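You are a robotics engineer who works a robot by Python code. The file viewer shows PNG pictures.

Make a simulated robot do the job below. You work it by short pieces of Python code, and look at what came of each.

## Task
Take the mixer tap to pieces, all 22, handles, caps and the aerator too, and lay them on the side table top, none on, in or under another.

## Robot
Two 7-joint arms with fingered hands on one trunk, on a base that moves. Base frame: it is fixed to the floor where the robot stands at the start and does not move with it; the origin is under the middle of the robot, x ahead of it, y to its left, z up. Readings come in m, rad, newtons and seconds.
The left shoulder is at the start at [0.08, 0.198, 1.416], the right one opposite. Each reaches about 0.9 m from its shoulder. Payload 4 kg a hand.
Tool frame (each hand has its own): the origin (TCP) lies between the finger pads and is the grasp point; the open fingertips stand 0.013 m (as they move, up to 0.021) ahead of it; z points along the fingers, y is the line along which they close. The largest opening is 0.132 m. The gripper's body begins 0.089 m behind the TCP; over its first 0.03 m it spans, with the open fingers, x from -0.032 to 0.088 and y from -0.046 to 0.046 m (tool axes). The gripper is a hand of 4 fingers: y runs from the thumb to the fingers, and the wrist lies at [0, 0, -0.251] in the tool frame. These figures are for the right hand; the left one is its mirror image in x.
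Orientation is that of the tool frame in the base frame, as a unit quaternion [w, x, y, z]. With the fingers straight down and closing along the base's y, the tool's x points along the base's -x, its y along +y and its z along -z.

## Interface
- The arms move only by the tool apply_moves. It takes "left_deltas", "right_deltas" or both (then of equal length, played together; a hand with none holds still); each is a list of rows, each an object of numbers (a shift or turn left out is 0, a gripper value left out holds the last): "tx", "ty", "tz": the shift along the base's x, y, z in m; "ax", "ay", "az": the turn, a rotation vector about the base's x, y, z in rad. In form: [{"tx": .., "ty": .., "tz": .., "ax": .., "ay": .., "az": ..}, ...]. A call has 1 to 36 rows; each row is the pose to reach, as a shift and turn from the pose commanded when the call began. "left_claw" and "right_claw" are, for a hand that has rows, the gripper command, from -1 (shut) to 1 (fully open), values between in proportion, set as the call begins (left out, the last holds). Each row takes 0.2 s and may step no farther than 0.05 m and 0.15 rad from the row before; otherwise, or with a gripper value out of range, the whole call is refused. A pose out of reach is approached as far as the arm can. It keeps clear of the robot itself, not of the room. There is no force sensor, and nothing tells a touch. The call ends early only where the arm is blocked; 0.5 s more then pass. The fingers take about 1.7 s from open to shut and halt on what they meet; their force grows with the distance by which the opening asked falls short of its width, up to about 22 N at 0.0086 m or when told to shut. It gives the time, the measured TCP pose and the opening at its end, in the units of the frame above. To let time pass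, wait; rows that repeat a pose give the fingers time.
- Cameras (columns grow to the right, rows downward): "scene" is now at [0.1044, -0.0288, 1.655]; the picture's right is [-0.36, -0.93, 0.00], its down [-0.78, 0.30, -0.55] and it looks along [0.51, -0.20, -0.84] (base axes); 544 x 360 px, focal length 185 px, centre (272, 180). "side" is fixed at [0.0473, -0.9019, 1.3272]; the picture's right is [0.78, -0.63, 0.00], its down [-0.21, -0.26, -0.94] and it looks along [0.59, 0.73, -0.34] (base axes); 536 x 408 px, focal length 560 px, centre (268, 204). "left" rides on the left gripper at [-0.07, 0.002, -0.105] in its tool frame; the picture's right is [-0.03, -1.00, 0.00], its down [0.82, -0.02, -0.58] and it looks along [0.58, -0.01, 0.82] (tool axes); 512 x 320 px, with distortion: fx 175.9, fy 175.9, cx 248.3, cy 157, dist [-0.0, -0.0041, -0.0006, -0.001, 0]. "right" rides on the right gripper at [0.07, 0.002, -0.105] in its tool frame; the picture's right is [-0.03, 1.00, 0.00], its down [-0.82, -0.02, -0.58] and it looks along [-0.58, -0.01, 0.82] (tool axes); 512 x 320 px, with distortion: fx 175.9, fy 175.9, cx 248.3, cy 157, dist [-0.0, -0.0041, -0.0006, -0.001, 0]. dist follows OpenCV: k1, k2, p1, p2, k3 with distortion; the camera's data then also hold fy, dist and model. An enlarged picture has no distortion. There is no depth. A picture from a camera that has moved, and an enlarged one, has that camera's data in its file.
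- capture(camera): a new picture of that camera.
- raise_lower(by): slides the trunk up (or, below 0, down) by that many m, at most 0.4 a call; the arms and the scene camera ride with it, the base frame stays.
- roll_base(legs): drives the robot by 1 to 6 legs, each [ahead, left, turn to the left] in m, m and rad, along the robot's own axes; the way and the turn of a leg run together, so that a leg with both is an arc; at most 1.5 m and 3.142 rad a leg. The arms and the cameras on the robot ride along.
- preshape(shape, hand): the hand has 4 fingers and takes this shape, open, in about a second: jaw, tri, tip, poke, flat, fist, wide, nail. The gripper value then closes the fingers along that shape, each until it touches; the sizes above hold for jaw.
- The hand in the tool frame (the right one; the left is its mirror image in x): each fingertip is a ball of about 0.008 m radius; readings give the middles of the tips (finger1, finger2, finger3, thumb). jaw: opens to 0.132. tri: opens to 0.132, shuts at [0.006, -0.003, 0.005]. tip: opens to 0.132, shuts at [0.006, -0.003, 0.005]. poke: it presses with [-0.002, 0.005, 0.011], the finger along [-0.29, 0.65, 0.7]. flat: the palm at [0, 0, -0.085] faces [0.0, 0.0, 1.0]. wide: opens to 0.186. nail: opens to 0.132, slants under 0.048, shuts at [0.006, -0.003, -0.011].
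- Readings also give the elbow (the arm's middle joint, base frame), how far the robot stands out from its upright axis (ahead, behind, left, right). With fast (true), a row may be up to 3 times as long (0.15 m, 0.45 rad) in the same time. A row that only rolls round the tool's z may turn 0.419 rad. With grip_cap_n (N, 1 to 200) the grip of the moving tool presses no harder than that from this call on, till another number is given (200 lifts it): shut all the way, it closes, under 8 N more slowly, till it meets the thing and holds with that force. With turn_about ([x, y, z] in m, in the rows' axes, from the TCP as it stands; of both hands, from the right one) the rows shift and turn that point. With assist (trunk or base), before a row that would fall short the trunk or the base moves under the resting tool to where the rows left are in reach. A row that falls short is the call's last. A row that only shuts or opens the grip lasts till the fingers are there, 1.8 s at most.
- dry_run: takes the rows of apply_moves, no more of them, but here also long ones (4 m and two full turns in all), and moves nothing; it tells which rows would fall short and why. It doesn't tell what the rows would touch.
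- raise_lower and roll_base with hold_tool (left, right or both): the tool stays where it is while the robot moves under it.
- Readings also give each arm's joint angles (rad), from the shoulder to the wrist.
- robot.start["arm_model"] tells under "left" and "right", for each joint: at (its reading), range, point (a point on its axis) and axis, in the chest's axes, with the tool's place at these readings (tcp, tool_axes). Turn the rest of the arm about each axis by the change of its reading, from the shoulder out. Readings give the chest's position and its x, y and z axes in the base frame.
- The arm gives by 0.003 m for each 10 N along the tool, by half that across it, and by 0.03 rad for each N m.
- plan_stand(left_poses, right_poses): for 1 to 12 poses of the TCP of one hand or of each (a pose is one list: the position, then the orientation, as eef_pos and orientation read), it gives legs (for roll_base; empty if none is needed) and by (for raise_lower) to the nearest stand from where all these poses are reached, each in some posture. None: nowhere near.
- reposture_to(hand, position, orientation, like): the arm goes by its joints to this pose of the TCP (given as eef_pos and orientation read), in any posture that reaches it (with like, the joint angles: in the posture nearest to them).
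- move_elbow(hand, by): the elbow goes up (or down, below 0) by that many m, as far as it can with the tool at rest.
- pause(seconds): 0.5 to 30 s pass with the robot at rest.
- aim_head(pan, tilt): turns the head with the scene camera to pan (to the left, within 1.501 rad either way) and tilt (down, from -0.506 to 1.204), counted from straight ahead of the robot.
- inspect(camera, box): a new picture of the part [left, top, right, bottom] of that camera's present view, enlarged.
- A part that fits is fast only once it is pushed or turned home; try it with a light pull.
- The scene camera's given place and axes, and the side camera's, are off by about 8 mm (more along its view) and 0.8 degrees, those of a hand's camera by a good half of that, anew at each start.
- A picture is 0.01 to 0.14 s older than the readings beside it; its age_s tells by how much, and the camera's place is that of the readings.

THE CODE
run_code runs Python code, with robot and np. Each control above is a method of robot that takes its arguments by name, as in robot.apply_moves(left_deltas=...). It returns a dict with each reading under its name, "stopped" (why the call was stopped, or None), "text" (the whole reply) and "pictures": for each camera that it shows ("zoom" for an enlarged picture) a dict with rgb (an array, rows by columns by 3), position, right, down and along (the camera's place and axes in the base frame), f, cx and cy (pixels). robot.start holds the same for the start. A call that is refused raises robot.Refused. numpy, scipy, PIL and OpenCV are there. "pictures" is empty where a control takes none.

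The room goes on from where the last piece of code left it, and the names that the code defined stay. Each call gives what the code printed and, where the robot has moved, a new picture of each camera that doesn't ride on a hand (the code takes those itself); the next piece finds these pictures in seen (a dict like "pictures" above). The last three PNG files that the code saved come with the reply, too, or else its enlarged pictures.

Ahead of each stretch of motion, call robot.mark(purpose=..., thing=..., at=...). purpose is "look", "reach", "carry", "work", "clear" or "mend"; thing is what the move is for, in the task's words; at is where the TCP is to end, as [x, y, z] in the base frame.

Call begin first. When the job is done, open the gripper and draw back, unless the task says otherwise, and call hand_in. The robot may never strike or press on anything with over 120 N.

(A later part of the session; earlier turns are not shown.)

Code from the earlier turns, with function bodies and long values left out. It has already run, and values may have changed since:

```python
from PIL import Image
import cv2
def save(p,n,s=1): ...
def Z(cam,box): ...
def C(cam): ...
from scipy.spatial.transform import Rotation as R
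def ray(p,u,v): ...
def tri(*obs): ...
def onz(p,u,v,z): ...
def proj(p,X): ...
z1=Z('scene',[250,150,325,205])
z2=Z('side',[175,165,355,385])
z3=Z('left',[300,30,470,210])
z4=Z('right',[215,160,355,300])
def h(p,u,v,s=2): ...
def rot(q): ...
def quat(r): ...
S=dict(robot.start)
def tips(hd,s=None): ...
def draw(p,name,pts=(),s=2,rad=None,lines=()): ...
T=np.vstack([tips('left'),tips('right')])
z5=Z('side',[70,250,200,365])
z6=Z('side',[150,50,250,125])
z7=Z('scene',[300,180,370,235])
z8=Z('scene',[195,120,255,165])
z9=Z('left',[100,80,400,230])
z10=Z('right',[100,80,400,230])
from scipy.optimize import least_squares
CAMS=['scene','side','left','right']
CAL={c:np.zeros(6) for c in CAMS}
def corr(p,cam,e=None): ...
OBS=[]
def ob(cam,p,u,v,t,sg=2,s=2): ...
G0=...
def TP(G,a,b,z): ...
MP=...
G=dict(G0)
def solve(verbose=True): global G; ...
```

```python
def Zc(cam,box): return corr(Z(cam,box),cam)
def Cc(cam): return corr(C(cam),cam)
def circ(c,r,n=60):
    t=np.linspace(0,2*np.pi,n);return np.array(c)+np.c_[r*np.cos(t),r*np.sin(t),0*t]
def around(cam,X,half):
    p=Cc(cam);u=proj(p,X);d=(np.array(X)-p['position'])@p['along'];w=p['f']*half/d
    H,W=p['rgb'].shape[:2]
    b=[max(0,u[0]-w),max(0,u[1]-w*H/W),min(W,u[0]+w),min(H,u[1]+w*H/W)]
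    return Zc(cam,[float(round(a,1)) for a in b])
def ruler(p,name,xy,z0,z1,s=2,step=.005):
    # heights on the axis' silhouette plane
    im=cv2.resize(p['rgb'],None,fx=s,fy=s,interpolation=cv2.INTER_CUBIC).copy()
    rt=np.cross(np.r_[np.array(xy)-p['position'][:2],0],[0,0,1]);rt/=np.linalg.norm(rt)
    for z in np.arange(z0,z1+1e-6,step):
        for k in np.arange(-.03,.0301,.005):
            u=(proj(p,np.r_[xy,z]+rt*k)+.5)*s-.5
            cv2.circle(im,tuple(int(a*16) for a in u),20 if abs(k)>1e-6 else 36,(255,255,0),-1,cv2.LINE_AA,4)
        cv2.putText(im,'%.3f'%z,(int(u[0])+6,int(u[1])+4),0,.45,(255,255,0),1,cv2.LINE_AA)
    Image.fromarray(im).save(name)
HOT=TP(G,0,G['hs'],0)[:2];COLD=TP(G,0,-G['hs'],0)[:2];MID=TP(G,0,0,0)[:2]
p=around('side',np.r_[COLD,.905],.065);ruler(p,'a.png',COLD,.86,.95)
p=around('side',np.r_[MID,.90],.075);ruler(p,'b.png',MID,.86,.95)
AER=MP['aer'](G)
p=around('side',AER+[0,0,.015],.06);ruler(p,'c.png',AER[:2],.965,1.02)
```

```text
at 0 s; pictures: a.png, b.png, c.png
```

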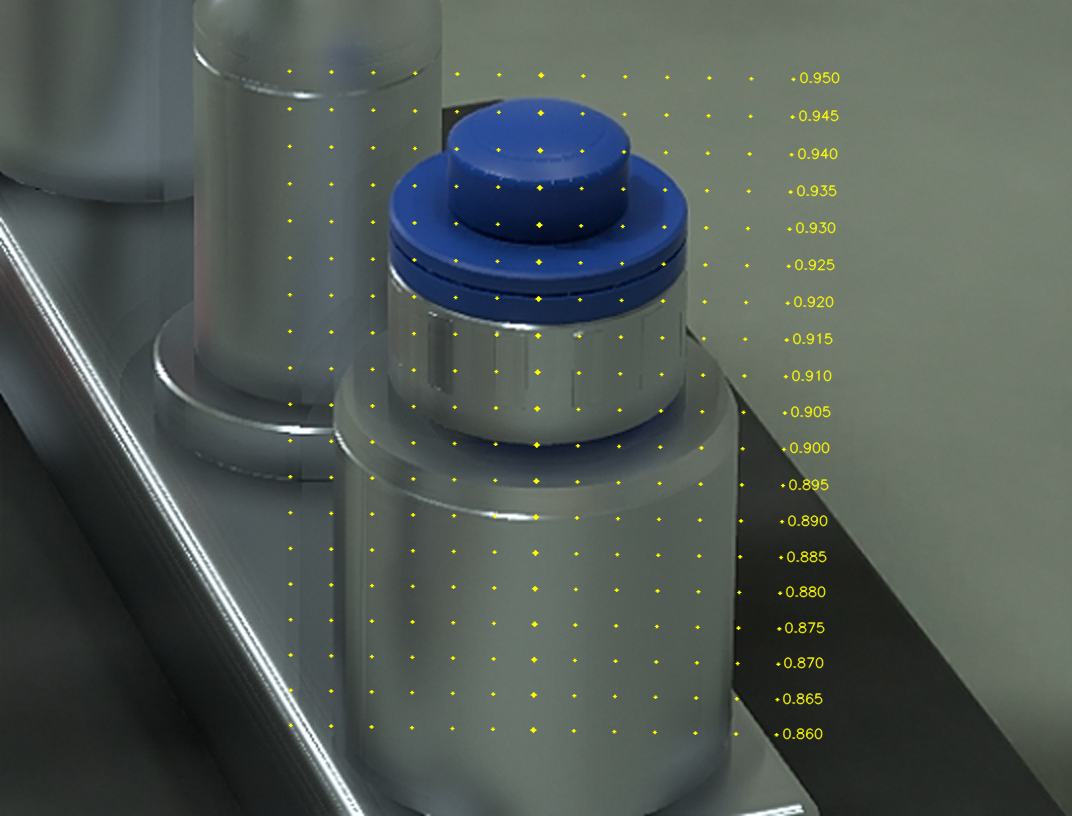

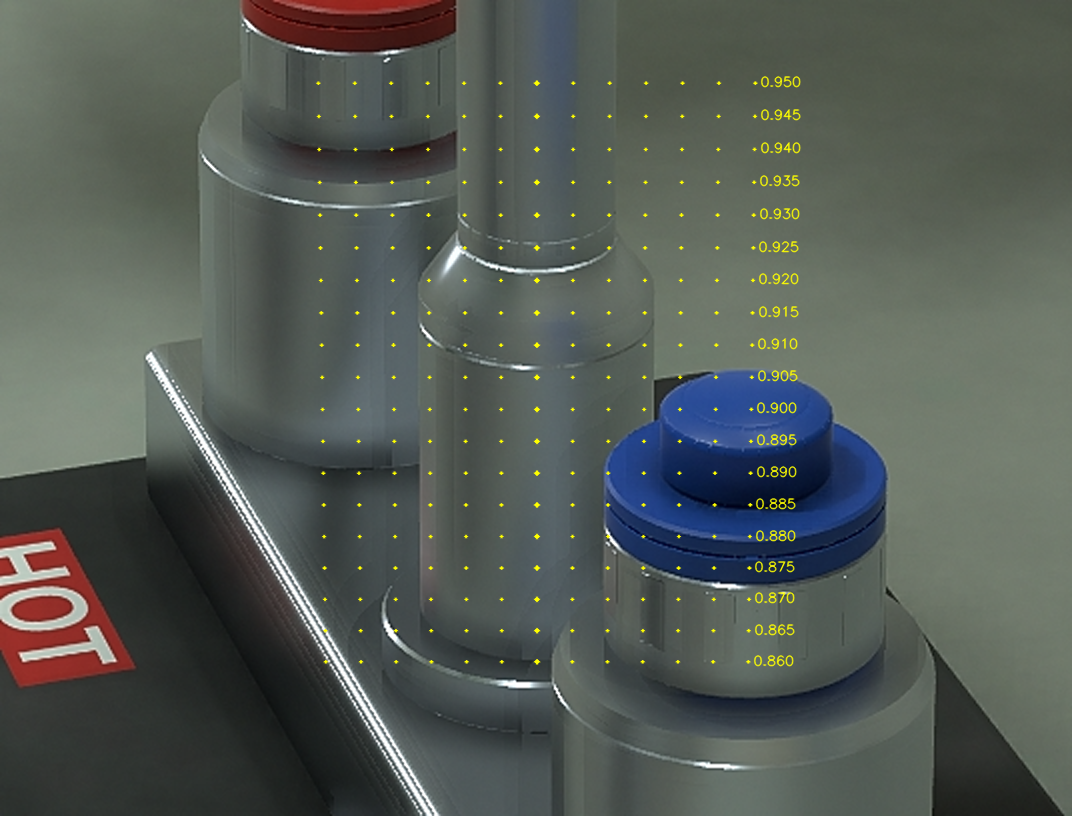

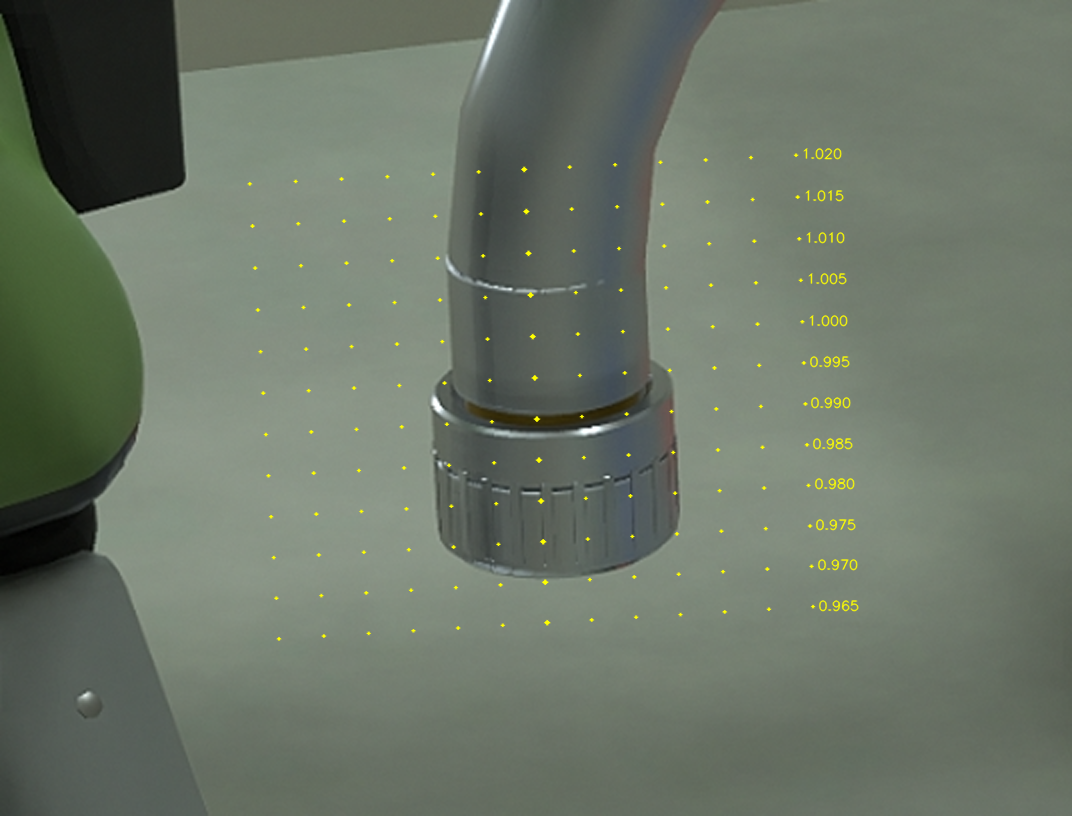

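```python
def toT(X):
    c,s=np.cos(G['yaw']),np.sin(G['yaw']);d=np.array(X)[:2]-[G['x'],G['y']];return np.array([c*d[0]+s*d[1],-s*d[0]+c*d[1],X[2]])
ps=Cc('scene');pd=Cc('side');plc=Cc('left');prc=Cc('right')
zt=G['zt']
for n,(p,u,v) in dict(front1=h(ps,400,430),front2=h(ps,630,425),back1=h(ps,470,271),back2=h(ps,700,266),box=h(ps,717,299),hose=h(ps,730,316),FLc=h(plc,183,99),BLc=h(pd,330,189,1),hoseL=h(plc,903,368),hoseR=h(prc,95,199),hoseR2=h(prc,148,385),fr=h(prc,300,220)).items(): print(n,toT(onz(p,u,v,zt)))
print('bracket',toT(tri(h(ps,330,109),h(pd,363,18,1))[0]),tri(h(ps,330,109),h(pd,363,18,1))[1])
for z in (1.4,1.45,1.5,1.55): print(z,toT(onz(*h(ps,500,72),z)),toT(onz(*h(ps,320,80),z)))
print('robot',toT([0,0,0]))
# top view mosaic
def topview(p,z,name,a=(-.3,.5),b=(.65,-.75),res=.00125):
    A=np.arange(a[1],a[0],-res);B=np.arange(b[0],b[1],-res);BB,AA=np.meshgrid(B,A)
    c,s=np.cos(G['yaw']),np.sin(G['yaw'])
    X=np.stack([G['x']+c*AA-s*BB,G['y']+s*AA+c*BB,AA*0+z],-1)-p['position']
    d=X@p['along'];u=p['cx']+p['f']*(X@p['right'])/d;v=p['cy']+p['f']*(X@p['down'])/d
    im=cv2.remap(p['rgb'],u.astype('f4'),v.astype('f4'),cv2.INTER_CUBIC)
    for aa in np.arange(-.3,.51,.1):
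        y=int((a[1]-aa)/res);cv2.line(im,(0,y),(12,y),(255,255,0));cv2.putText(im,'%.1f'%aa,(14,y+4),0,.4,(255,255,0))
    for bb in np.arange(-.7,.61,.1):
        x=int((b[0]-bb)/res);cv2.line(im,(x,0),(x,12),(255,255,0));cv2.putText(im,'%.1f'%bb,(x-12,24),0,.4,(255,255,0))
    Image.fromarray(im).save(name)
topview(Zc('scene',[150,90,460,290]),zt,'a.png')
```

```text
front1 [-0.158   0.4249  0.8044]
front2 [-0.1507 -0.1469  0.8044]
back1 [0.4025 0.3109 0.8044]
back2 [ 0.4087 -0.4486  0.8044]
box [ 0.2623 -0.4668  0.8044]
hose [ 0.1939 -0.4877  0.8044]
FLc [-0.1454  0.6297  0.8044]
BLc [0.3955 0.6292 0.8044]
hoseL [-0.1078 -0.5116  0.8044]
hoseR [-0.1066 -0.4892  0.8044]
hoseR2 [ 0.1185 -0.4885  0.8044]
fr [-0.1446 -0.3314  0.8044]
bracket [0.4295 0.547  1.2791] [0.0002, 0.0002]
1.4 [0.2584 0.1306 1.4   ] [0.2427 0.4438 1.4   ]
1.45 [0.1106 0.1152 1.45  ] [0.0979 0.3689 1.45  ]
1.5 [-0.0373  0.0997  1.5   ] [-0.047   0.2941  1.5   ]
1.55 [-0.1851  0.0843  1.55  ] [-0.1919  0.2192  1.55  ]
robot [-0.6311  0.0398  0.    ]
at 0 s; pictures: a.png
```

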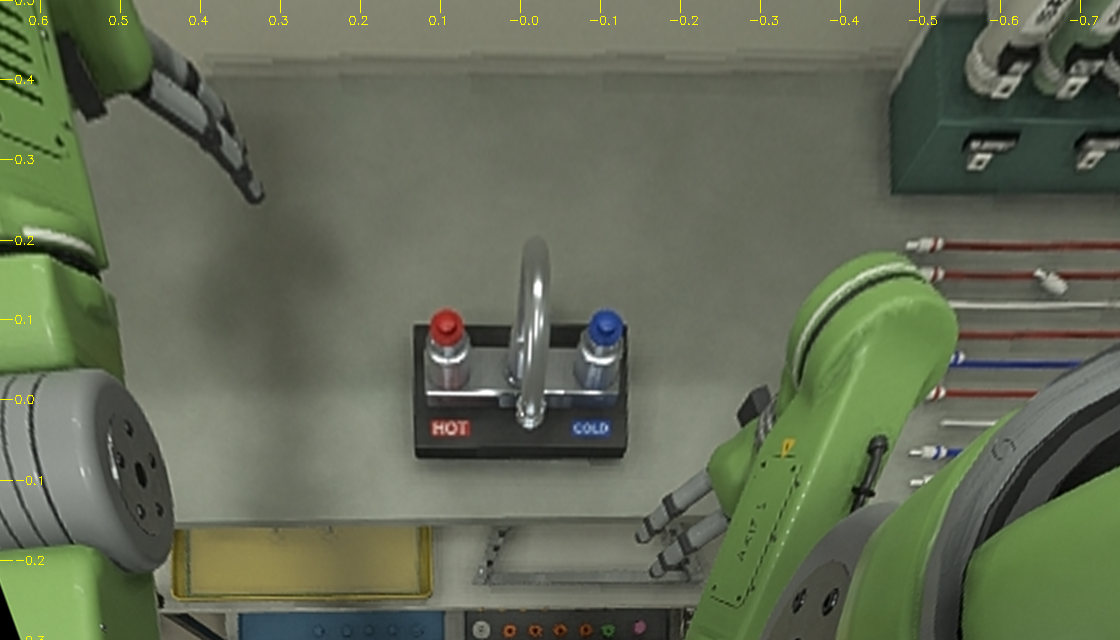

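```python
AM=robot.start['arm_model']
def fk(hd,q):
    m=AM[hd];Rm=np.eye(3);t=np.zeros(3);pts=[]
    for i in range(7):
        p=np.array(m['point'][i]);pts.append(Rm@p+t)
        a=np.array(m['axis'][i]);Ri=R.from_rotvec(a/np.linalg.norm(a)*(q[i]-m['at'][i])).as_matrix()
        t=Rm@(p-Ri@p)+t;Rm=Rm@Ri
    return Rm@np.array(m['tcp'])+t,Rm@np.array(m['tool_axes']).T,np.array(pts)
def ik(hd,P,Rt,q0,w=.003):
    rg=np.array(AM[hd]['range']);q0=np.clip(q0,rg[:,0]+.021,rg[:,1]-.021)
    def f(q):
        p,M,_=fk(hd,q);return np.r_[p-P,.3*R.from_matrix(M@Rt.T).as_rotvec(),w*(q-q0)]
    r=least_squares(f,q0,bounds=(rg[:,0]+.02,rg[:,1]-.02),max_nfev=60)
    return r.x,np.linalg.norm(r.fun[:6])
def oriT(th,pitch=np.pi/2,roll=0,yaw=None):
    # fingers point along azimuth th (from table's +a), pitched down; roll=0: tool x = up/forward side
    yaw=G['yaw'] if yaw is None else yaw
    az=yaw+th;z=np.array([np.cos(az)*np.cos(pitch),np.sin(az)*np.cos(pitch),-np.sin(pitch)])
    x=np.array([np.cos(az)*np.sin(pitch),np.sin(az)*np.sin(pitch),np.cos(pitch)])
    return R.from_matrix(np.c_[x,np.cross(z,x),z])*R.from_rotvec([0,0,roll])
for A0,zc in((-.52,1.416),(-.52,1.32)):
    print('stand',A0,zc)
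    ch=np.array([A0,0,zc])
    q=np.array(AM['left']['at'])
    for th in range(70,-131,-20):
        q,e=ik('left',np.array([-.1216,0,.985])-ch,oriT(np.radians(th),np.radians(45),np.pi,0).as_matrix(),q);print(th,q.round(2),round(e,4))
    for a,b in((0,.085),(-.1,.2),(.1,.2),(.15,.2),(-.1,.5),(.05,.5),(.1,.4)):
        q,e=ik('left',np.array([a,b,.815])-ch,oriT(0,np.pi/2,np.pi,0).as_matrix(),np.array(AM['left']['at']));print(a,b,q.round(2),round(e,4))
```

```text
stand -0.52 1.416
70 [-0.95 -0.06  0.94  0.78  1.15  2.84 -0.89] 0.0001
50 [-1.02 -0.26  0.9   1.11  1.36  2.5  -0.89] 0.0
30 [-1.04 -0.45  0.87  1.39  1.59  2.16 -0.92] 0.0
10 [-1.   -0.64  0.82  1.63  1.87  1.79 -1.01] 0.0
-10 [-0.85 -0.78  0.77  1.8   2.24  1.4  -1.25] 0.0001
-30 [-0.58 -0.84  0.73  1.89  2.77  1.18 -1.83] 0.0001
-50 [-0.47 -0.2  -0.2   2.44  2.84  1.63 -2.41] 0.0391
-70 [-0.32 -0.02 -0.21  2.38  2.84  2.1  -2.98] 0.0659
-90 [-0.48 -0.02 -0.21  2.35  2.84  2.03 -2.98] 0.1212
-110 [-0.63 -0.05 -0.22  2.35  2.84  1.95 -2.98] 0.1944
-130 [-0.8  -0.02 -0.43  2.47  2.84  1.83 -2.98] 0.2703
0 0.085 [-0.25  0.2   0.38  0.89  2.59  1.78 -1.87] 0.0001
-0.1 0.2 [ 0.   -0.25  0.51  1.32  2.52  1.92 -2.2 ] 0.0001
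0.1 0.2 [ 0.    0.87 -0.08  0.38  2.74  1.39 -1.97] 0.0007
0.15 0.2 [ 0.    1.02 -0.21  0.33  2.79  1.27 -1.93] 0.034
-0.1 0.5 [ 0.72  0.18  0.44  0.84  2.6   1.76 -2.84] 0.0001
0.05 0.5 [ 0.55  1.01 -0.21  0.33  2.78  1.29 -2.48] 0.0234
0.1 0.4 [ 0.36  1.01 -0.21  0.33  2.78  1.29 -2.28] 0.0243
stand -0.52 1.32
70 [-0.95 -0.18  1.62  0.22  1.15  2.84 -0.89] 0.0001
50 [-1.02 -0.5   1.64  0.64  1.33  2.53 -0.93] 0.0001
30 [-1.04 -0.79  1.62  1.02  1.56  2.2  -0.97] 0.0001
10 [-1.   -1.02  1.54  1.37  1.84  1.85 -1.08] 0.0001
-10 [-0.85 -1.13  1.37  1.67  2.21  1.53 -1.35] 0.0001
-30 [-0.58 -1.13  1.24  1.83  2.71  1.37 -1.9 ] 0.0001
-50 [-0.32 -0.17 -0.05  2.55  2.84  2.01 -2.63] 0.0065
-70 [-0.28  0.04 -0.2   2.55  2.84  2.29 -2.98] 0.0388
-90 [-0.43  0.06 -0.21  2.52  2.84  2.25 -2.98] 0.116
-110 [-0.58  0.08 -0.29  2.55  2.84  2.19 -2.98] 0.1965
-130 [-0.74 -0.   -0.24  2.55  2.84  2.11 -2.98] 0.277
0 0.085 [-0.25  0.11  0.56  1.09  2.37  2.2  -2.09] 0.0001
-0.1 0.2 [ 0.   -0.31  0.67  1.5   2.26  2.36 -2.46] 0.0001
0.1 0.2 [ 0.    0.52  0.37  0.7   2.51  1.93 -2.2 ] 0.0001
0.15 0.2 [ 0.    1.02 -0.05  0.39  2.66  1.62 -2.06] 0.0006
-0.1 0.5 [ 0.72 -0.02  0.9   0.79  2.45  2.05 -2.98] 0.0001
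0.05 0.5 [ 0.55  0.79  0.18  0.48  2.6   1.75 -2.66] 0.0002
0.1 0.4 [ 0.36  0.81  0.16  0.48  2.6   1.74 -2.46] 0.0002
at 0 s; pictures: none, as the robot has not moved
```

```python
def sweep(hd,ch,P,pitch,roll,th0=0):
    out=[]
    for s in (1,-1):
        best=None
        for j7 in (-2,0,2):
            q,e=ik(hd,P-ch,oriT(np.radians(th0),np.radians(pitch),roll,0).as_matrix(),np.array([0,-.4,.9,1.5,2*s,2*s,j7]))
            if e<.002 and q[5]*s>0 and (best is None or abs(q[6])<abs(best[6])): best=q
        if best is None: out.append(None);continue
        lim=[]
        for d in (1,-1):
            q=best.copy();th=th0
            while abs(th)<200:
                q2,e=ik(hd,P-ch,oriT(np.radians(th+10*d),np.radians(pitch),roll,0).as_matrix(),q)
                if e>.002: break
                q=q2;th+=10*d
            lim.append(th)
        out.append((s,lim,best.round(1).tolist()))
    return out
for zc in (1.416,1.3):
  for hd in ('left','right'):
    for pitch in (20,45,55):
        for roll in (0,np.pi):
            print(zc,hd,pitch,'camtop' if (hd=='right')==(roll==0) else 'camlow',sweep(hd,np.array([-.52,0,zc]),np.array([-.1216,0,.985]),pitch,roll,30 if hd=='left' else -30))
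```

```text
1.416 left 20 camlow [(1, [70, -30], [-1.2, -0.2, 0.4, 1.4, 1.2, 2.2, 2.4]), (-1, [70, -130], [-1.2, -0.3, 0.5, 1.3, -0.5, -2.2, 0.8])]
1.416 left 20 camtop [(1, [70, -30], [-1.2, -0.4, 0.9, 1.1, 1.2, 2.1, -0.6]), (-1, [70, -10], [-1.2, -0.5, 1.0, 1.0, -0.5, -2.1, -2.3])]
1.416 left 45 camlow [(1, [100, -30], [-1.0, -0.3, 0.5, 1.6, 1.5, 2.2, 2.1]), (-1, [100, -160], [-1.0, -0.5, 1.0, 1.3, -0.1, -2.1, 0.6])]
1.416 left 45 camtop [(1, [100, -30], [-1.0, -0.6, 1.1, 1.2, 1.6, 2.1, -0.8]), (-1, [100, 10], [-1.0, -0.5, 1.0, 1.3, -0.1, -2.1, -2.6])]
1.416 left 55 camlow [(1, [110, -50], [-0.9, -0.3, 0.6, 1.7, 1.7, 2.3, 2.0]), (-1, [140, -180], [-0.9, -0.6, 1.2, 1.2, 0.1, -2.1, 0.5])]
1.416 left 55 camtop [(1, [140, -50], [-0.9, -0.6, 1.1, 1.2, 1.8, 2.1, -1.0]), (-1, [140, 20], [-0.9, -0.6, 1.1, 1.3, 0.1, -2.1, -2.6])]
1.416 right 20 camtop [(1, [30, -70], [-1.2, -0.4, 0.9, 1.1, 1.2, 2.1, -0.6]), (-1, [10, -70], [-1.2, -0.5, 1.0, 1.0, -0.5, -2.1, -2.3])]
1.416 right 20 camlow [(1, [30, -70], [-1.2, -0.2, 0.4, 1.4, 1.2, 2.2, 2.4]), (-1, [130, -70], [-1.2, -0.3, 0.5, 1.3, -0.5, -2.2, 0.8])]
1.416 right 45 camtop [(1, [30, -100], [-1.0, -0.6, 1.1, 1.2, 1.6, 2.1, -0.8]), (-1, [-10, -100], [-1.0, -0.5, 1.0, 1.3, -0.1, -2.1, -2.6])]
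1.416 right 45 camlow [(1, [30, -100], [-1.0, -0.3, 0.5, 1.6, 1.5, 2.2, 2.1]), (-1, [160, -100], [-1.0, -0.5, 1.0, 1.3, -0.1, -2.1, 0.6])]
1.416 right 55 camtop [(1, [40, -140], [-0.9, -0.6, 1.1, 1.3, 1.8, 2.1, -1.0]), (-1, [-20, -140], [-0.9, -0.6, 1.1, 1.3, 0.1, -2.1, -2.6])]
1.416 right 55 camlow [(1, [50, -110], [-0.9, -0.3, 0.6, 1.7, 1.7, 2.3, 2.0]), (-1, [180, -140], [-0.9, -0.6, 1.2, 1.2, 0.1, -2.1, 0.5])]
1.3 left 20 camlow [(1, [50, -30], [-1.2, -0.3, 0.6, 1.6, 1.0, 2.3, 2.0]), (-1, [50, -120], [-1.2, -0.3, 0.7, 1.6, -0.4, -2.3, 0.6])]
1.3 left 20 camtop [(1, [50, -30], [-1.2, -0.6, 1.2, 1.2, 1.1, 2.3, -1.0]), (-1, [50, 0], [-1.2, -0.6, 1.2, 1.2, -0.4, -2.3, -2.5])]
1.3 left 45 camlow [(1, [60, -50], [-1.0, -0.3, 0.8, 1.7, 1.1, 2.7, 1.5]), (-1, [60, -120], [-1.0, -0.6, 1.4, 1.2, 0.1, -2.4, 0.6])]
1.3 left 45 camtop [(1, [60, -50], [-1.0, -0.7, 1.5, 1.1, 1.5, 2.3, -1.1]), (-1, [60, 20], [-1.0, -0.6, 1.3, 1.3, 0.1, -2.4, -2.6])]
1.3 left 55 camlow [(1, [60, -120], [-0.9, -0.4, 1.0, 1.6, 1.2, 2.8, 1.4]), (-1, [60, -120], [-0.9, -0.7, 1.6, 1.1, 0.2, -2.4, 0.5])]
1.3 left 55 camtop [(1, [60, -60], [-0.9, -0.7, 1.6, 1.1, 1.6, 2.4, -1.2]), (-1, [60, 10], [-0.9, -0.7, 1.5, 1.2, 0.3, -2.4, -2.6])]
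1.3 right 20 camtop [(1, [30, -50], [-1.2, -0.6, 1.2, 1.2, 1.1, 2.3, -1.0]), (-1, [0, -50], [-1.2, -0.6, 1.2, 1.2, -0.4, -2.3, -2.5])]
1.3 right 20 camlow [(1, [30, -60], [-1.2, -0.3, 0.6, 1.6, 1.0, 2.3, 2.0]), (-1, [120, -60], [-1.2, -0.3, 0.7, 1.6, -0.4, -2.3, 0.6])]
1.3 right 45 camtop [(1, [50, -60], [-1.0, -0.7, 1.5, 1.1, 1.5, 2.3, -1.1]), (-1, [-20, -60], [-1.0, -0.6, 1.3, 1.3, 0.1, -2.4, -2.6])]
1.3 right 45 camlow [(1, [50, -60], [-1.0, -0.3, 0.8, 1.7, 1.1, 2.7, 1.5]), (-1, [120, -60], [-1.0, -0.7, 1.4, 1.3, 0.1, -2.4, 0.6])]
1.3 right 55 camtop [(1, [60, -60], [-0.9, -0.7, 1.6, 1.1, 1.6, 2.4, -1.2]), (-1, [-10, -60], [-0.9, -0.7, 1.5, 1.2, 0.3, -2.4, -2.6])]
1.3 right 55 camlow [(1, [120, -60], [-0.9, -0.4, 1.0, 1.6, 1.2, 2.8, 1.4]), (-1, [120, -60], [-0.9, -0.7, 1.6, 1.1, 0.2, -2.3, 0.5])]
at 0 s; pictures: none, as the robot has not moved
```

```python
def allik(hd,P,Rt):
    out=[]
    for j5 in (-2.2,-.8,.8,2.2):
        for j6 in (-2,2):
            for j7 in (-2,0,2):
                q,e=ik(hd,P,Rt,np.array([0,-.2,.7,1.3,j5,j6,j7]))
                if e<.002 and not any(np.abs(q[4:]-o[4:]).max()<.7 for o in out): out.append(q)
    return [o.round(2).tolist() for o in out]
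for zc in (1.416,1.32):
  ch=np.array([-.52,0,zc])
  for th in (-90,-75,-60):
    print(zc,th,allik('left',np.array([0,0,.99])-ch,oriT(np.radians(th),0,np.pi,0).as_matrix()))
  print('down, cam right',allik('left',np.array([0,.4,.82])-ch,oriT(np.radians(-90),np.pi/2,np.pi,0).as_matrix()))
  print('down, cam fwd',allik('left',np.array([0,.4,.82])-ch,oriT(0,np.pi/2,np.pi,0).as_matrix()))
  print('down, cam left',allik('left',np.array([0,.4,.82])-ch,oriT(np.pi/2,np.pi/2,np.pi,0).as_matrix()))
  print('down, cam back',allik('left',np.array([0,.4,.82])-ch,oriT(np.pi,np.pi/2,np.pi,0).as_matrix()))
```

```text
1.416 -90 [[0.12, 0.29, 0.43, 0.41, -2.32, 2.07, 2.0], [0.12, 0.31, 0.3, 0.57, 2.22, -2.07, 0.31]]
1.416 -75 [[0.12, -0.11, 0.75, 0.56, -2.05, 1.73, 2.23], [0.12, -0.01, 0.4, 0.91, 2.13, -1.72, 0.25]]
1.416 -60 [[0.06, -0.42, 0.96, 0.65, -1.77, 1.35, 2.34], [0.06, -0.21, 0.38, 1.18, 2.05, -1.32, 0.12]]
down, cam right [[0.43, 0.27, 0.59, 0.49, 0.48, -1.61, 0.05], [0.43, 0.41, 0.14, 0.91, 2.59, 1.77, 2.17]]
down, cam fwd [[0.43, 0.28, 0.57, 0.52, 0.48, -1.63, 1.63], [0.43, 0.36, 0.27, 0.81, 2.61, 1.74, -2.53]]
down, cam left [[0.43, 0.4, 0.17, 0.89, 2.59, 1.76, -0.97]]
down, cam back [[0.43, 0.29, 0.5, 0.6, 0.5, -1.66, -1.5], [0.43, 0.42, 0.13, 0.92, 2.59, 1.77, 0.59]]
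1.32 -90 [[0.12, -0.0, 0.83, 0.61, -2.3, 2.08, 2.3], [0.12, 0.06, 0.63, 0.82, 2.27, -2.08, 0.64]]
1.32 -75 [[0.12, -0.34, 1.04, 0.77, -2.08, 1.71, 2.51], [0.12, -0.18, 0.62, 1.15, 2.09, -1.71, 0.55]]
1.32 -60 [[0.06, -0.65, 1.21, 0.88, -1.88, 1.31, 2.63], [0.06, -0.35, 0.55, 1.44, 1.9, -1.31, 0.44]]
down, cam right [[0.43, 0.09, 1.05, 0.4, 0.59, -1.87, 0.17], [0.43, 0.36, 0.22, 1.2, 2.34, 2.23, 1.91]]
down, cam fwd [[0.43, 0.09, 1.02, 0.45, 0.61, -1.9, 1.75], [0.43, 0.24, 0.5, 1.0, 2.39, 2.16, -2.75]]
down, cam left [[0.43, 0.14, 0.78, 0.74, 0.68, -2.04, -2.89], [0.43, 0.33, 0.28, 1.17, 2.35, 2.22, -1.22]]
down, cam back [[0.43, 0.11, 0.92, 0.57, 0.64, -1.96, -1.36], [0.43, 0.36, 0.2, 1.22, 2.34, 2.24, 0.34]]
at 0 s; pictures: none, as the robot has not moved
```

```python
def ona(p,u,v,a):
    o,d=ray(p,u,v);n=np.array([np.cos(G['yaw']),np.sin(G['yaw']),0]);return o+d*(a-toT(o)[0])/(d@n)
zz=Zc('scene',[200,0,460,70]);save(zz,'a.png',2)
for v in (0,3,8): print(toT(ona(*h(ps,560,v),.43)))
print(toT(ona(*h(ps,718,98),.43)))
```

```text
[0.43   0.022  1.4525]
[0.43   0.0219 1.4484]
[0.43   0.0218 1.4413]
[ 0.43   -0.3361  1.2835]
at 0 s; pictures: a.png
```

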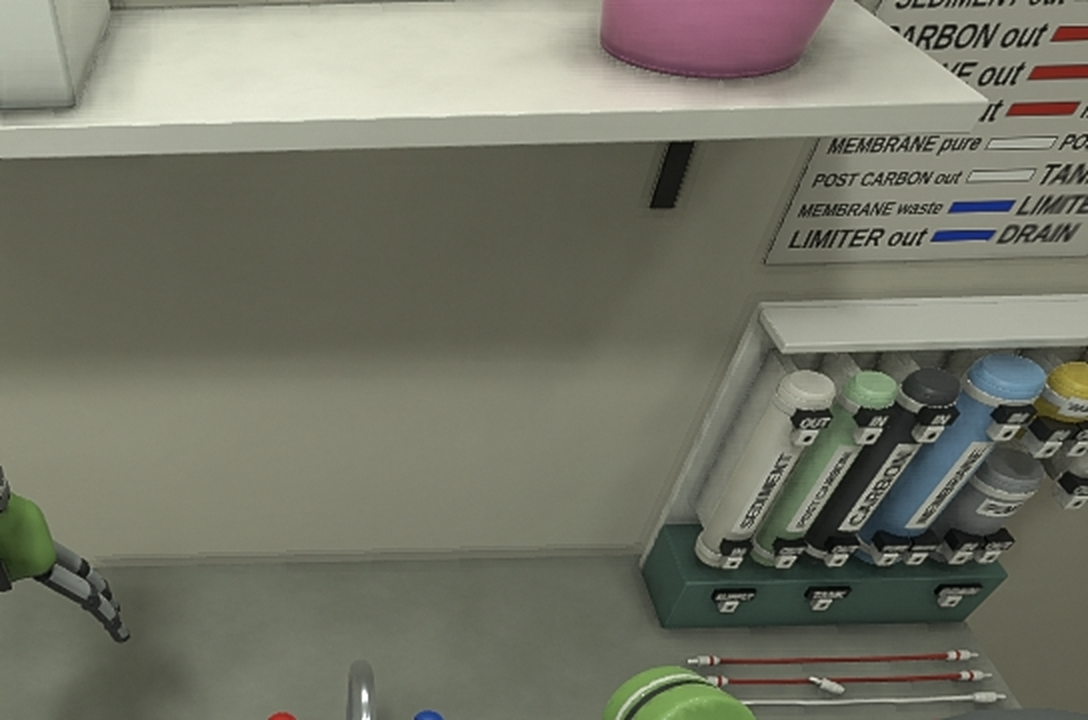

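```python
def upd(r):
    S.update({k:v for k,v in r.items() if k not in('pictures',)})
    if r.get('stopped'): print('STOPPED:',r['stopped'])
    return r
def st(hd):
    P=np.array(S[hd+'_eef_pos']);print(hd,'T',toT(P),'w',S[hd+'_gripper_width'],'q',np.round(S[hd+'_joint angles'],2),'t',S['t'])
robot.mark(purpose='reach',thing='mixer tap',at=[float(a) for a in S['left_eef_pos']])
r=upd(robot.roll_base(legs=[[0.100,-0.061,-0.372]],hold_tool='left'))
print(r['text'])
r=upd(robot.aim_head(pan=0.0,tilt=1.0))
print(toT(np.r_[S['robot x, y, heading'][:2],0]));st('left');st('right')
```

```text
t: 2.9
left_eef_pos: [0.6299, 0.0302, 1.1436]
left_orientation: [0.001, 0.001, 1.0, -0.001]
left_gripper_width: 0.1321
left_shape: jaw
left_fingertips: [[-0.018, 0.0738, 0.0046], [0.0176, 0.0744, 0.0052], [0.0178, -0.074, 0.005], [-0.0179, -0.0739, 0.0052]]
left_joint angles: [0.049, -0.021, 1.587, 0.499, 1.833, 2.875, -2.676]
left_elbow: [0.3478, 0.0865, 1.2861]
right_eef_pos: [0.2486, -0.4673, 0.9866]
right_orientation: [0.001, 0.127, 0.992, 0.0]
right_gripper_width: 0.1318
right_shape: jaw
right_fingertips: [[0.0181, 0.0743, 0.005], [-0.0184, 0.0735, 0.0047], [-0.0178, -0.0737, 0.006], [0.0176, -0.0735, 0.0056]]
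right_joint angles: [0.665, -0.716, 0.995, 1.745, 1.963, 2.735, -0.272]
right_elbow: [0.071, -0.2373, 1.1374]
trunk travel left (down, up): [-0.825, 0.015]
robot x, y, heading: [0.0568, -0.0482, -0.25]
stands out: [0.625, 0.275, 0.307, 0.441]
chest position: [0.0629, -0.0493, 1.4141]
chest axes: [[0.9683, -0.2499, -0.0013], [0.2499, 0.9683, -0.0003], [0.0013, 0.0, 1.0]]
head pan, tilt: [-0.372, 0.99]
cut short: leg 1
[-0.5607  0.0157  0.    ]
left T [-0.0557  0.297   1.1423] w 0.1321 q [ 0.05 -0.02  1.58  0.5   1.83  2.87 -2.68] t 4.1
right T [-0.2288 -0.305   0.9863] w 0.1318 q [ 0.66 -0.72  1.    1.74  1.96  2.74 -0.27] t 4.1
at 4 s; pictures: scene, side
```

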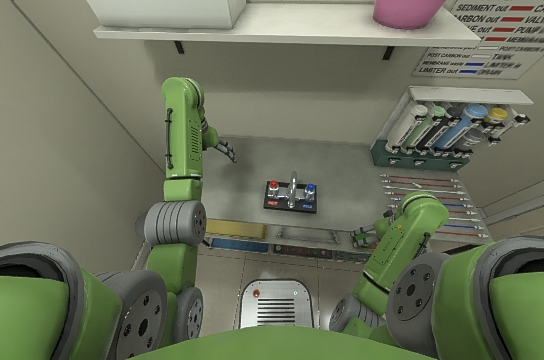

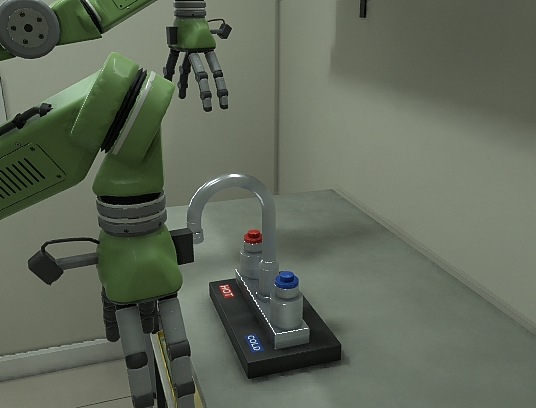

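```python
r=upd(robot.roll_base(legs=[[0.040,-0.018,-0.123]]))
print(toT(np.r_[S['robot x, y, heading'][:2],0]),S['robot x, y, heading']);st('left');st('right')
robot.mark(purpose='reach',thing='aerator',at=[float(a) for a in AER])
r=upd(robot.preshape(shape='tip',hand='left'))
print(S['left_fingertips'],S['left_gripper_width'])
save(C('left'),'a.png',2)
```

```text
[-0.5126  0.0019  0.    ] [0.0965, -0.0785, -0.374]
left T [0.0211 0.2153 1.1415] w 0.1321 q [ 0.05 -0.02  1.58  0.5   1.83  2.87 -2.68] t 5.7
right T [-0.2256 -0.3617  0.9853] w 0.1318 q [ 0.66 -0.71  1.    1.74  1.96  2.74 -0.27] t 5.7
[[-0.018, 0.0738, 0.0046], [0.0176, 0.0744, 0.0052], [0.0178, -0.074, 0.005], [-0.0179, -0.0739, 0.0052]] 0.1321
at 7 s; pictures: scene, side, a.png
```

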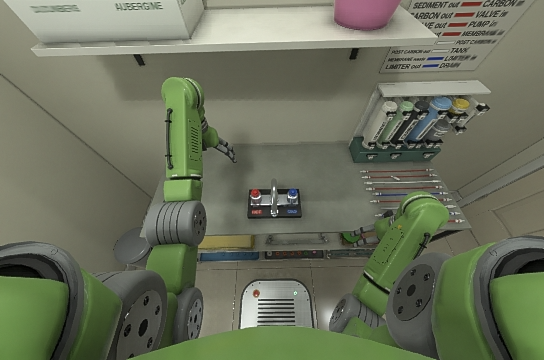

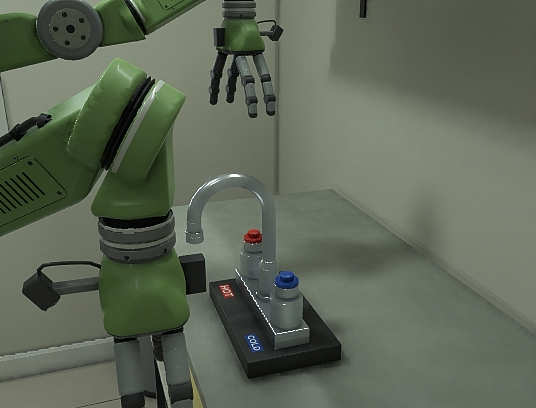

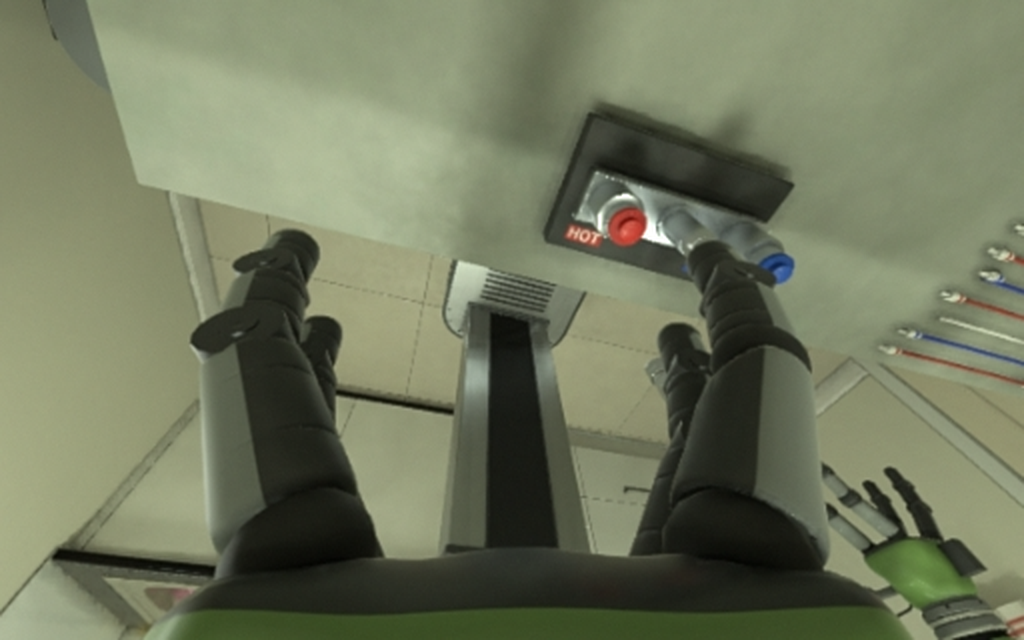

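```python
z11=Z('left',[260,45,410,150]);save(z11,'a.png',2)
z12=Z('scene',[238,172,312,222]);save(z12,'b.png',2)
for cam,z in(('left',z11),('scene',z12)):
    print({n:np.round((proj(corr(z,cam),f(G))+.5)*2-.5).tolist() for n,f in MP.items()})
```

```text
{'red': [390.0, 431.0], 'blue': [851.0, 562.0], 'FL': [129.0, 465.0], 'FR': [656.0, 606.0], 'BL': [276.0, 84.0], 'BR': [893.0, 291.0], 'FRb': [626.0, 576.0], 'FLb': [122.0, 439.0], 'BRb': [845.0, 272.0], 'mFR': [728.0, 537.0], 'mFL': [224.0, 395.0], 'mBR': [818.0, 418.0], 'mBL': [284.0, 253.0], 'aer': [471.0, 844.0]}
{'red': [256.0, 279.0], 'blue': [803.0, 271.0], 'FL': [144.0, 639.0], 'FR': [929.0, 628.0], 'BL': [170.0, 253.0], 'BR': [890.0, 242.0], 'FRb': [919.0, 659.0], 'FLb': [155.0, 670.0], 'BRb': [882.0, 280.0], 'mFR': [873.0, 460.0], 'mFL': [194.0, 470.0], 'mBR': [860.0, 319.0], 'mBL': [203.0, 329.0], 'aer': [533.0, 600.0]}
at 7 s; pictures: a.png, b.png
```

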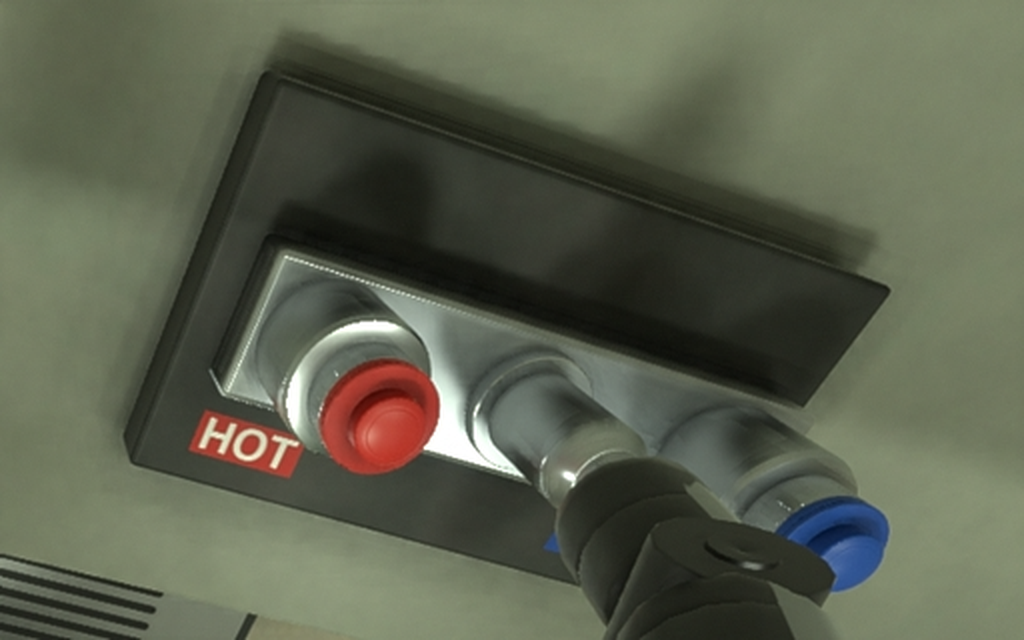

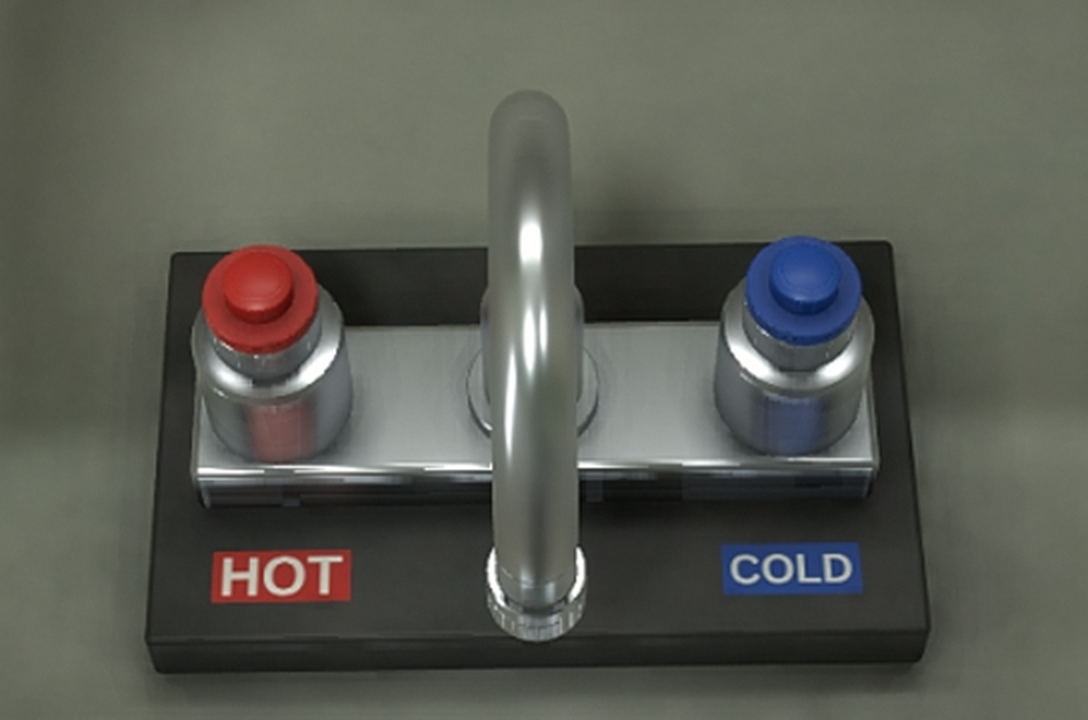

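```python
for n,u,v in [('red',390,430),('FL',132,463),('BL',277,82),('BR',891,290),('mFL',226,398),('mBL',284,251),('blue',850,561)]: ob('left',z11,u,v,n,3)
for n,u,v in [('red',258,280),('blue',805,271),('FL',145,640),('FR',930,628),('BL',171,254),('BR',891,242),('FRb',920,660),('FLb',156,672),('mFR',876,463),('mFL',195,472),('aer',537,598)]: ob('scene',z12,u,v,n,3)
solve()
HOT=TP(G,0,G['hs'],0)[:2];COLD=TP(G,0,-G['hs'],0)[:2];MID=TP(G,0,0,0)[:2];AER=MP['aer'](G);zt=G['zt']
from scipy.spatial.transform import Slerp
from scipy.interpolate import PchipInterpolator
def W(a,b,z): return TP(G,a,b,z)
def meas(hd): return np.array(S[hd+'_eef_pos']),rot(S[hd+'_orientation'])
CMD={hd:meas(hd) for hd in('left','right')}
def claw(w): return float(np.clip(w/0.132*2-1,-1,1))
def path(start,wps,v=.035,w=.13,ease=True,smooth=True):
    # wps: list of (P,R); dense smooth path, resampled to rows
    Ps=[start[0]]+[np.array(p[0],float) for p in wps];Rs=[start[1]]+[p[1] for p in wps]
    s=[0]
    for i in range(1,len(Ps)): s.append(s[-1]+max(1e-4,np.linalg.norm(Ps[i]-Ps[i-1])/v,(Rs[i]*Rs[i-1].inv()).magnitude()/w))
    s=np.array(s);sl=Slerp(s,R.concatenate(Rs))
    if smooth and len(Ps)>2:
        TT=np.array([toT(p) for p in Ps]);pc=PchipInterpolator(s,TT);fp=lambda t:W(*pc(t))
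    else: fp=lambda t:np.array([np.interp(t,s,np.array(Ps)[:,k]) for k in range(3)])
    t=np.linspace(0,s[-1],400);PP=np.array([fp(a) for a in t]);RR=sl(t)
    d=np.r_[0,np.cumsum(np.maximum(np.linalg.norm(np.diff(PP,axis=0),axis=1)/v,(RR[1:]*RR[:-1].inv()).magnitude()/w)+1e-9)]
    n=max(1,int(np.ceil(d[-1]+(1.0 if ease and d[-1]>1 else 0))))
    wt=np.ones(n)
    if ease and n>2: wt[0]=.6;wt[-1]=.4
    tt=np.interp(np.cumsum(wt)/wt.sum()*d[-1],d,t);tt[-1]=s[-1]
    return [(fp(a),sl(min(a,s[-1]))) for a in tt]
def rows(c,poses):
    out=[]
    for P,Q in poses:
        d=P-c[0];a=(Q*c[1].inv()).as_rotvec()
        out.append(dict(tx=float(d[0]),ty=float(d[1]),tz=float(d[2]),ax=float(a[0]),ay=float(a[1]),az=float(a[2])))
    return out
def play(left=None,right=None,lw=None,rw=None,**kw):
    ps={k:list(v) for k,v in(('left',left),('right',right)) if v};n=max(len(v) for v in ps.values())
    for k in ps: ps[k]+=[ps[k][-1]]*(n-len(ps[k]))
    m=int(np.ceil(n/np.ceil(n/36)))
    for i in range(0,n,m):
        a=dict(kw)
        for k in ps:
            a[k+'_deltas']=rows(CMD[k],ps[k][i:i+m]);wd=lw if k=='left' else rw
            if wd is not None and i==0: a[k+'_claw']=claw(wd)
        r=upd(robot.apply_moves(**a));bad=False
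        extra=[l for l in r['text'].split('\n') if not any(l.startswith(x) for x in('t:','left_','right_','trunk travel','robot x','stands out','chest ','head pan'))]
        if extra: print('MSG',extra)
        for k in ps:
            CMD[k]=ps[k][min(i+m,n)-1];P,Q=meas(k);e=P-CMD[k][0];ea=(Q*CMD[k][1].inv()).magnitude()
            if np.linalg.norm(e)>.012 or ea>.12: bad=True;print('OFF',k,e,ea)
        if r.get('stopped') or bad or any('short' in l for l in extra): raise RuntimeError('move did not complete')
    return r
def err(hd):
    P,Q=meas(hd);return 'err mm',(toT(P)-toT(CMD[hd][0]))*1000,'rad',(Q*CMD[hd][1].inv()).as_rotvec()
def dry(hd,poses):
    k=max(1,int(np.ceil(len(poses)/36)));pp=poses[::-1][::k][::-1]
    print(robot.dry_run(**{hd+'_deltas':rows(CMD[hd],pp)})['text'])
rad=np.radians
def aerpose(th,back=0,dz=0,pp=np.array([-.008,0,.003]),pitch=45,z=.984):
    Q=oriT(rad(th),rad(pitch),np.pi);return np.r_[AER[:2],z+dz]-Q.apply(pp+[0,0,back]),Q
p1=path(CMD['left'],[(W(-.14,.13,1.11),oriT(rad(15),rad(70),np.pi)),aerpose(35,.07)])
p2=path(p1[-1],[aerpose(60,.03),aerpose(85,0)])
p3=[aerpose(t) for t in np.arange(80,-46,-5)]
print(len(p1),len(p2));dry('left',p1+p2+p3)
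```

```text
{'scene': array([-0.0002, -0.0065, -0.0052,  0.0024, -0.0115,  0.0148]), 'side': array([-0.0002,  0.0019, -0.0002, -0.0041,  0.0078,  0.004 ]), 'left': array([-0.0015, -0.0008, -0.005 , -0.0023,  0.0052,  0.0041]), 'right': array([ 0.0003,  0.002 ,  0.0011,  0.0139, -0.0023,  0.0008])}
{'x': (0.5728, 0.0008), 'y': (-0.2676, 0.0006), 'yaw': (-0.3739, 0.0025), 'zt': (0.8044, 0.0015), 'zb': (0.8322, 0.0014), 'zbody': (0.8609, 0.0012), 'zcap': (0.9414, 0.001), 'hs': (0.0847, 0.0004), 'bw': (0.129, 0.0004), 'bf': (-0.0736, 0.0006), 'bb': (0.0728, 0.0006), 'mw': (0.1119, 0.0005), 'md': (0.0268, 0.0005), 'za': (0.9765, 0.0015), 'ra': (-0.121, 0.0011)}
rms 0.43158982514846517
12 8
left hand would fall short: row 1, 2, 23 (row 1: joint 3, 6 at its end (1 is at the shoulder); short by 0.033 m and 0.035 rad; another posture of the arm reaches the last pose; with assist the robot looks for a place from which the rows are in reach)
left fingertips at the last pose, as now bent (base frame): [[0.531, -0.201, 0.989], [0.521, -0.178, 0.964], [0.385, -0.237, 0.964], [0.395, -0.26, 0.989]]
at 7 s; pictures: scene, side
```

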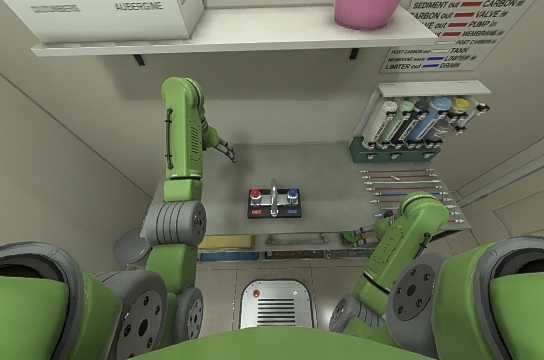

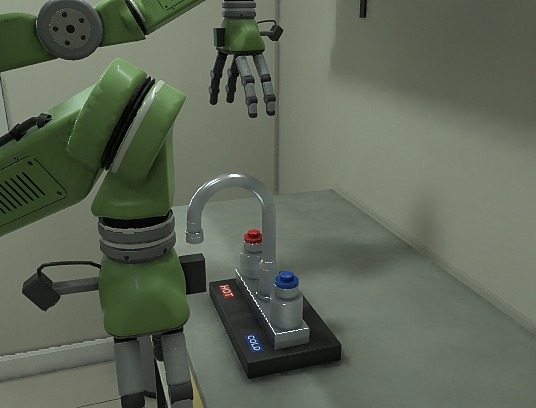

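```python
p1=path(CMD['left'],[(W(-.03,.19,1.09),oriT(rad(5),rad(72),np.pi)),(W(-.14,.10,1.05),oriT(rad(15),rad(55),np.pi)),aerpose(35,.06)])
p2=path(p1[-1],[aerpose(60,.03),aerpose(85,0)])
p3=[aerpose(t) for t in np.arange(80,-36,-5)]
print(len(p1),len(p2));dry('left',p1);dry('left',p1+p2+p3)
for P,Q in p1+p2: print(toT(P),toT(P+Q.apply([0,0,-.251])))
```

```text
12 8
every row is in reach
left fingertips at the last pose, as now bent (base frame): [[0.41, -0.159, 1.032], [0.385, -0.165, 1.006], [0.419, -0.309, 1.006], [0.444, -0.303, 1.032]]
every row is in reach
left fingertips at the last pose, as now bent (base frame): [[0.526, -0.189, 0.989], [0.512, -0.168, 0.964], [0.389, -0.249, 0.964], [0.403, -0.271, 0.989]]
[0.008  0.2137 1.1302] [-0.0093  0.2106  1.3806]
[-0.0083  0.2041  1.1089] [-0.0538  0.1983  1.3557]
[-0.027  0.192  1.092] [-0.1001  0.1852  1.3321]
[-0.0531  0.1757  1.0791] [-0.1449  0.1632  1.3123]
[-0.0813  0.1581  1.07  ] [-0.1869  0.1394  1.2969]
[-0.1085  0.1384  1.0623] [-0.2269  0.1133  1.2822]
[-0.132   0.1146  1.0545] [-0.2637  0.0819  1.2657]
[-0.1452  0.0844  1.0455] [-0.2869  0.0376  1.2473]
[-0.1536  0.0519  1.0376] [-0.2986 -0.0126  1.232 ]
[-0.1592  0.0186  1.0308] [-0.3055 -0.0622  1.2181]
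[-0.1619 -0.0152  1.025 ] [-0.3078 -0.1112  1.2053]
[-0.1622 -0.0288  1.0229] [-0.3075 -0.1306  1.2004]
[-0.1566 -0.0287  1.0193] [-0.294  -0.141   1.1967]
[-0.1482 -0.0279  1.0132] [-0.2705 -0.1565  1.1907]
[-0.1409 -0.0266  1.0071] [-0.2463 -0.1694  1.1846]
[-0.135  -0.0249  1.0011] [-0.2218 -0.1797  1.1786]
[-0.1301 -0.0218  0.995 ] [-0.197  -0.1862  1.1725]
[-0.1259 -0.0168  0.9889] [-0.1718 -0.1882  1.1664]
[-0.1227 -0.0105  0.9829] [-0.1469 -0.1863  1.1604]
[-0.1217 -0.0077  0.9805] [-0.1372 -0.1846  1.1579]
at 7 s; pictures: scene, side
```

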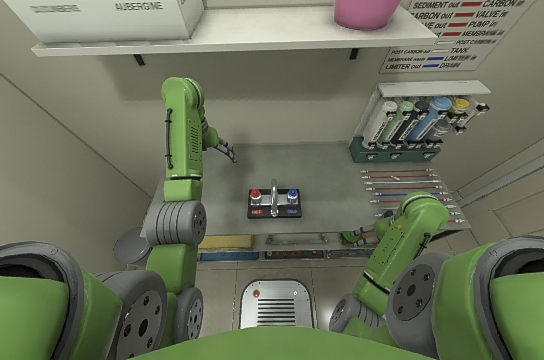

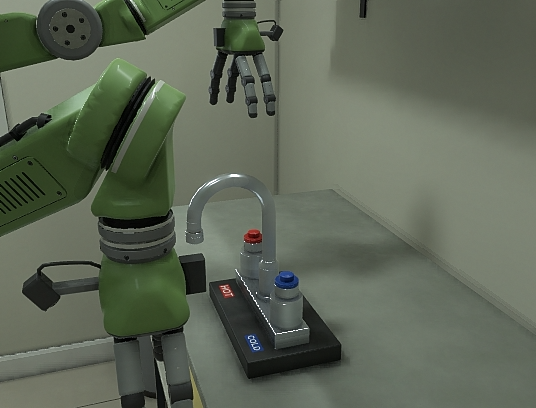

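```python
def handpts(hd,tp=None):
    m=-1 if hd=='left' else 1
    tp=np.array(S[hd+'_fingertips']) if tp is None else np.array(tp)
    out=[]
    for t,(bx,by) in zip(tp,((.018*m,.036),(-.018*m,.036),(-.018*m,-.036),(.018*m,-.036))):
        b=np.array([bx,by,-.089]);k=b+(t-b)*.5+[0,np.sign(by)*.012,0]
        for u in np.linspace(0,1,6): out.append(np.r_[b+(k-b)*u,.012]);out.append(np.r_[k+(t-k)*u,.011-.003*u])
    for x in(-.022,0,.022):
        for y in(-.034,0,.034):
            for z in(-.1,-.125): out.append([x,y,z,.014])
    out.append([.072*m,0,-.108,.024])
    for z in np.arange(-.15,-.27,-.03): out.append([0,0,z,.05])
    return np.array(out)
def spoutpts():
    o=[np.r_[W(0,0,z),.016 if z<.925 else .011] for z in np.arange(.865,1.011,.005)]
    r0=-G['ra']/2
    o+=[np.r_[W(-r0+r0*np.cos(t),0,1.01+r0*np.sin(t)),.011] for t in np.linspace(0,np.pi,40)]
    o+=[np.r_[W(G['ra'],0,z),.0135 if z<.994 else .011] for z in np.arange(.985,1.011,.005)]
    return np.array(o)
def stack(xy,top=.93,r=.025): return np.array([np.r_[xy,z,r] for z in np.arange(.86,top-r+.013,.005)])
OBST=dict(spout=spoutpts(),hot=stack(HOT),cold=stack(COLD))
def clear(hd,poses,tp=None,obst=None):
    H=handpts(hd,tp);O=np.vstack(list((obst or OBST).values()));out=[]
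    for P,Q in poses:
        X=P+Q.apply(H[:,:3]);D=np.linalg.norm(X[:,None]-O[None,:,:3],axis=2)-H[:,3:4]-O[None,:,3]
        out.append(min(D.min(),(X[:,2]-H[:,3]).min()-zt))
    return np.round(np.array(out)*1000).astype(int)
p1=path(CMD['left'],[(W(-.04,.195,1.09),oriT(rad(3),rad(72),np.pi)),(W(-.175,.12,1.055),oriT(rad(8),rad(56),np.pi)),(W(-.19,.04,1.04),oriT(rad(15),rad(48),np.pi)),aerpose(35,.06)])
print(clear('left',p1));dry('left',p1)
```

```text
[137 119 106  93  81  71  60  47  29  25  33  42  55  62]
every row is in reach
left fingertips at the last pose, as now bent (base frame): [[0.41, -0.159, 1.032], [0.385, -0.165, 1.006], [0.419, -0.309, 1.006], [0.444, -0.303, 1.032]]
at 7 s; pictures: scene, side
```

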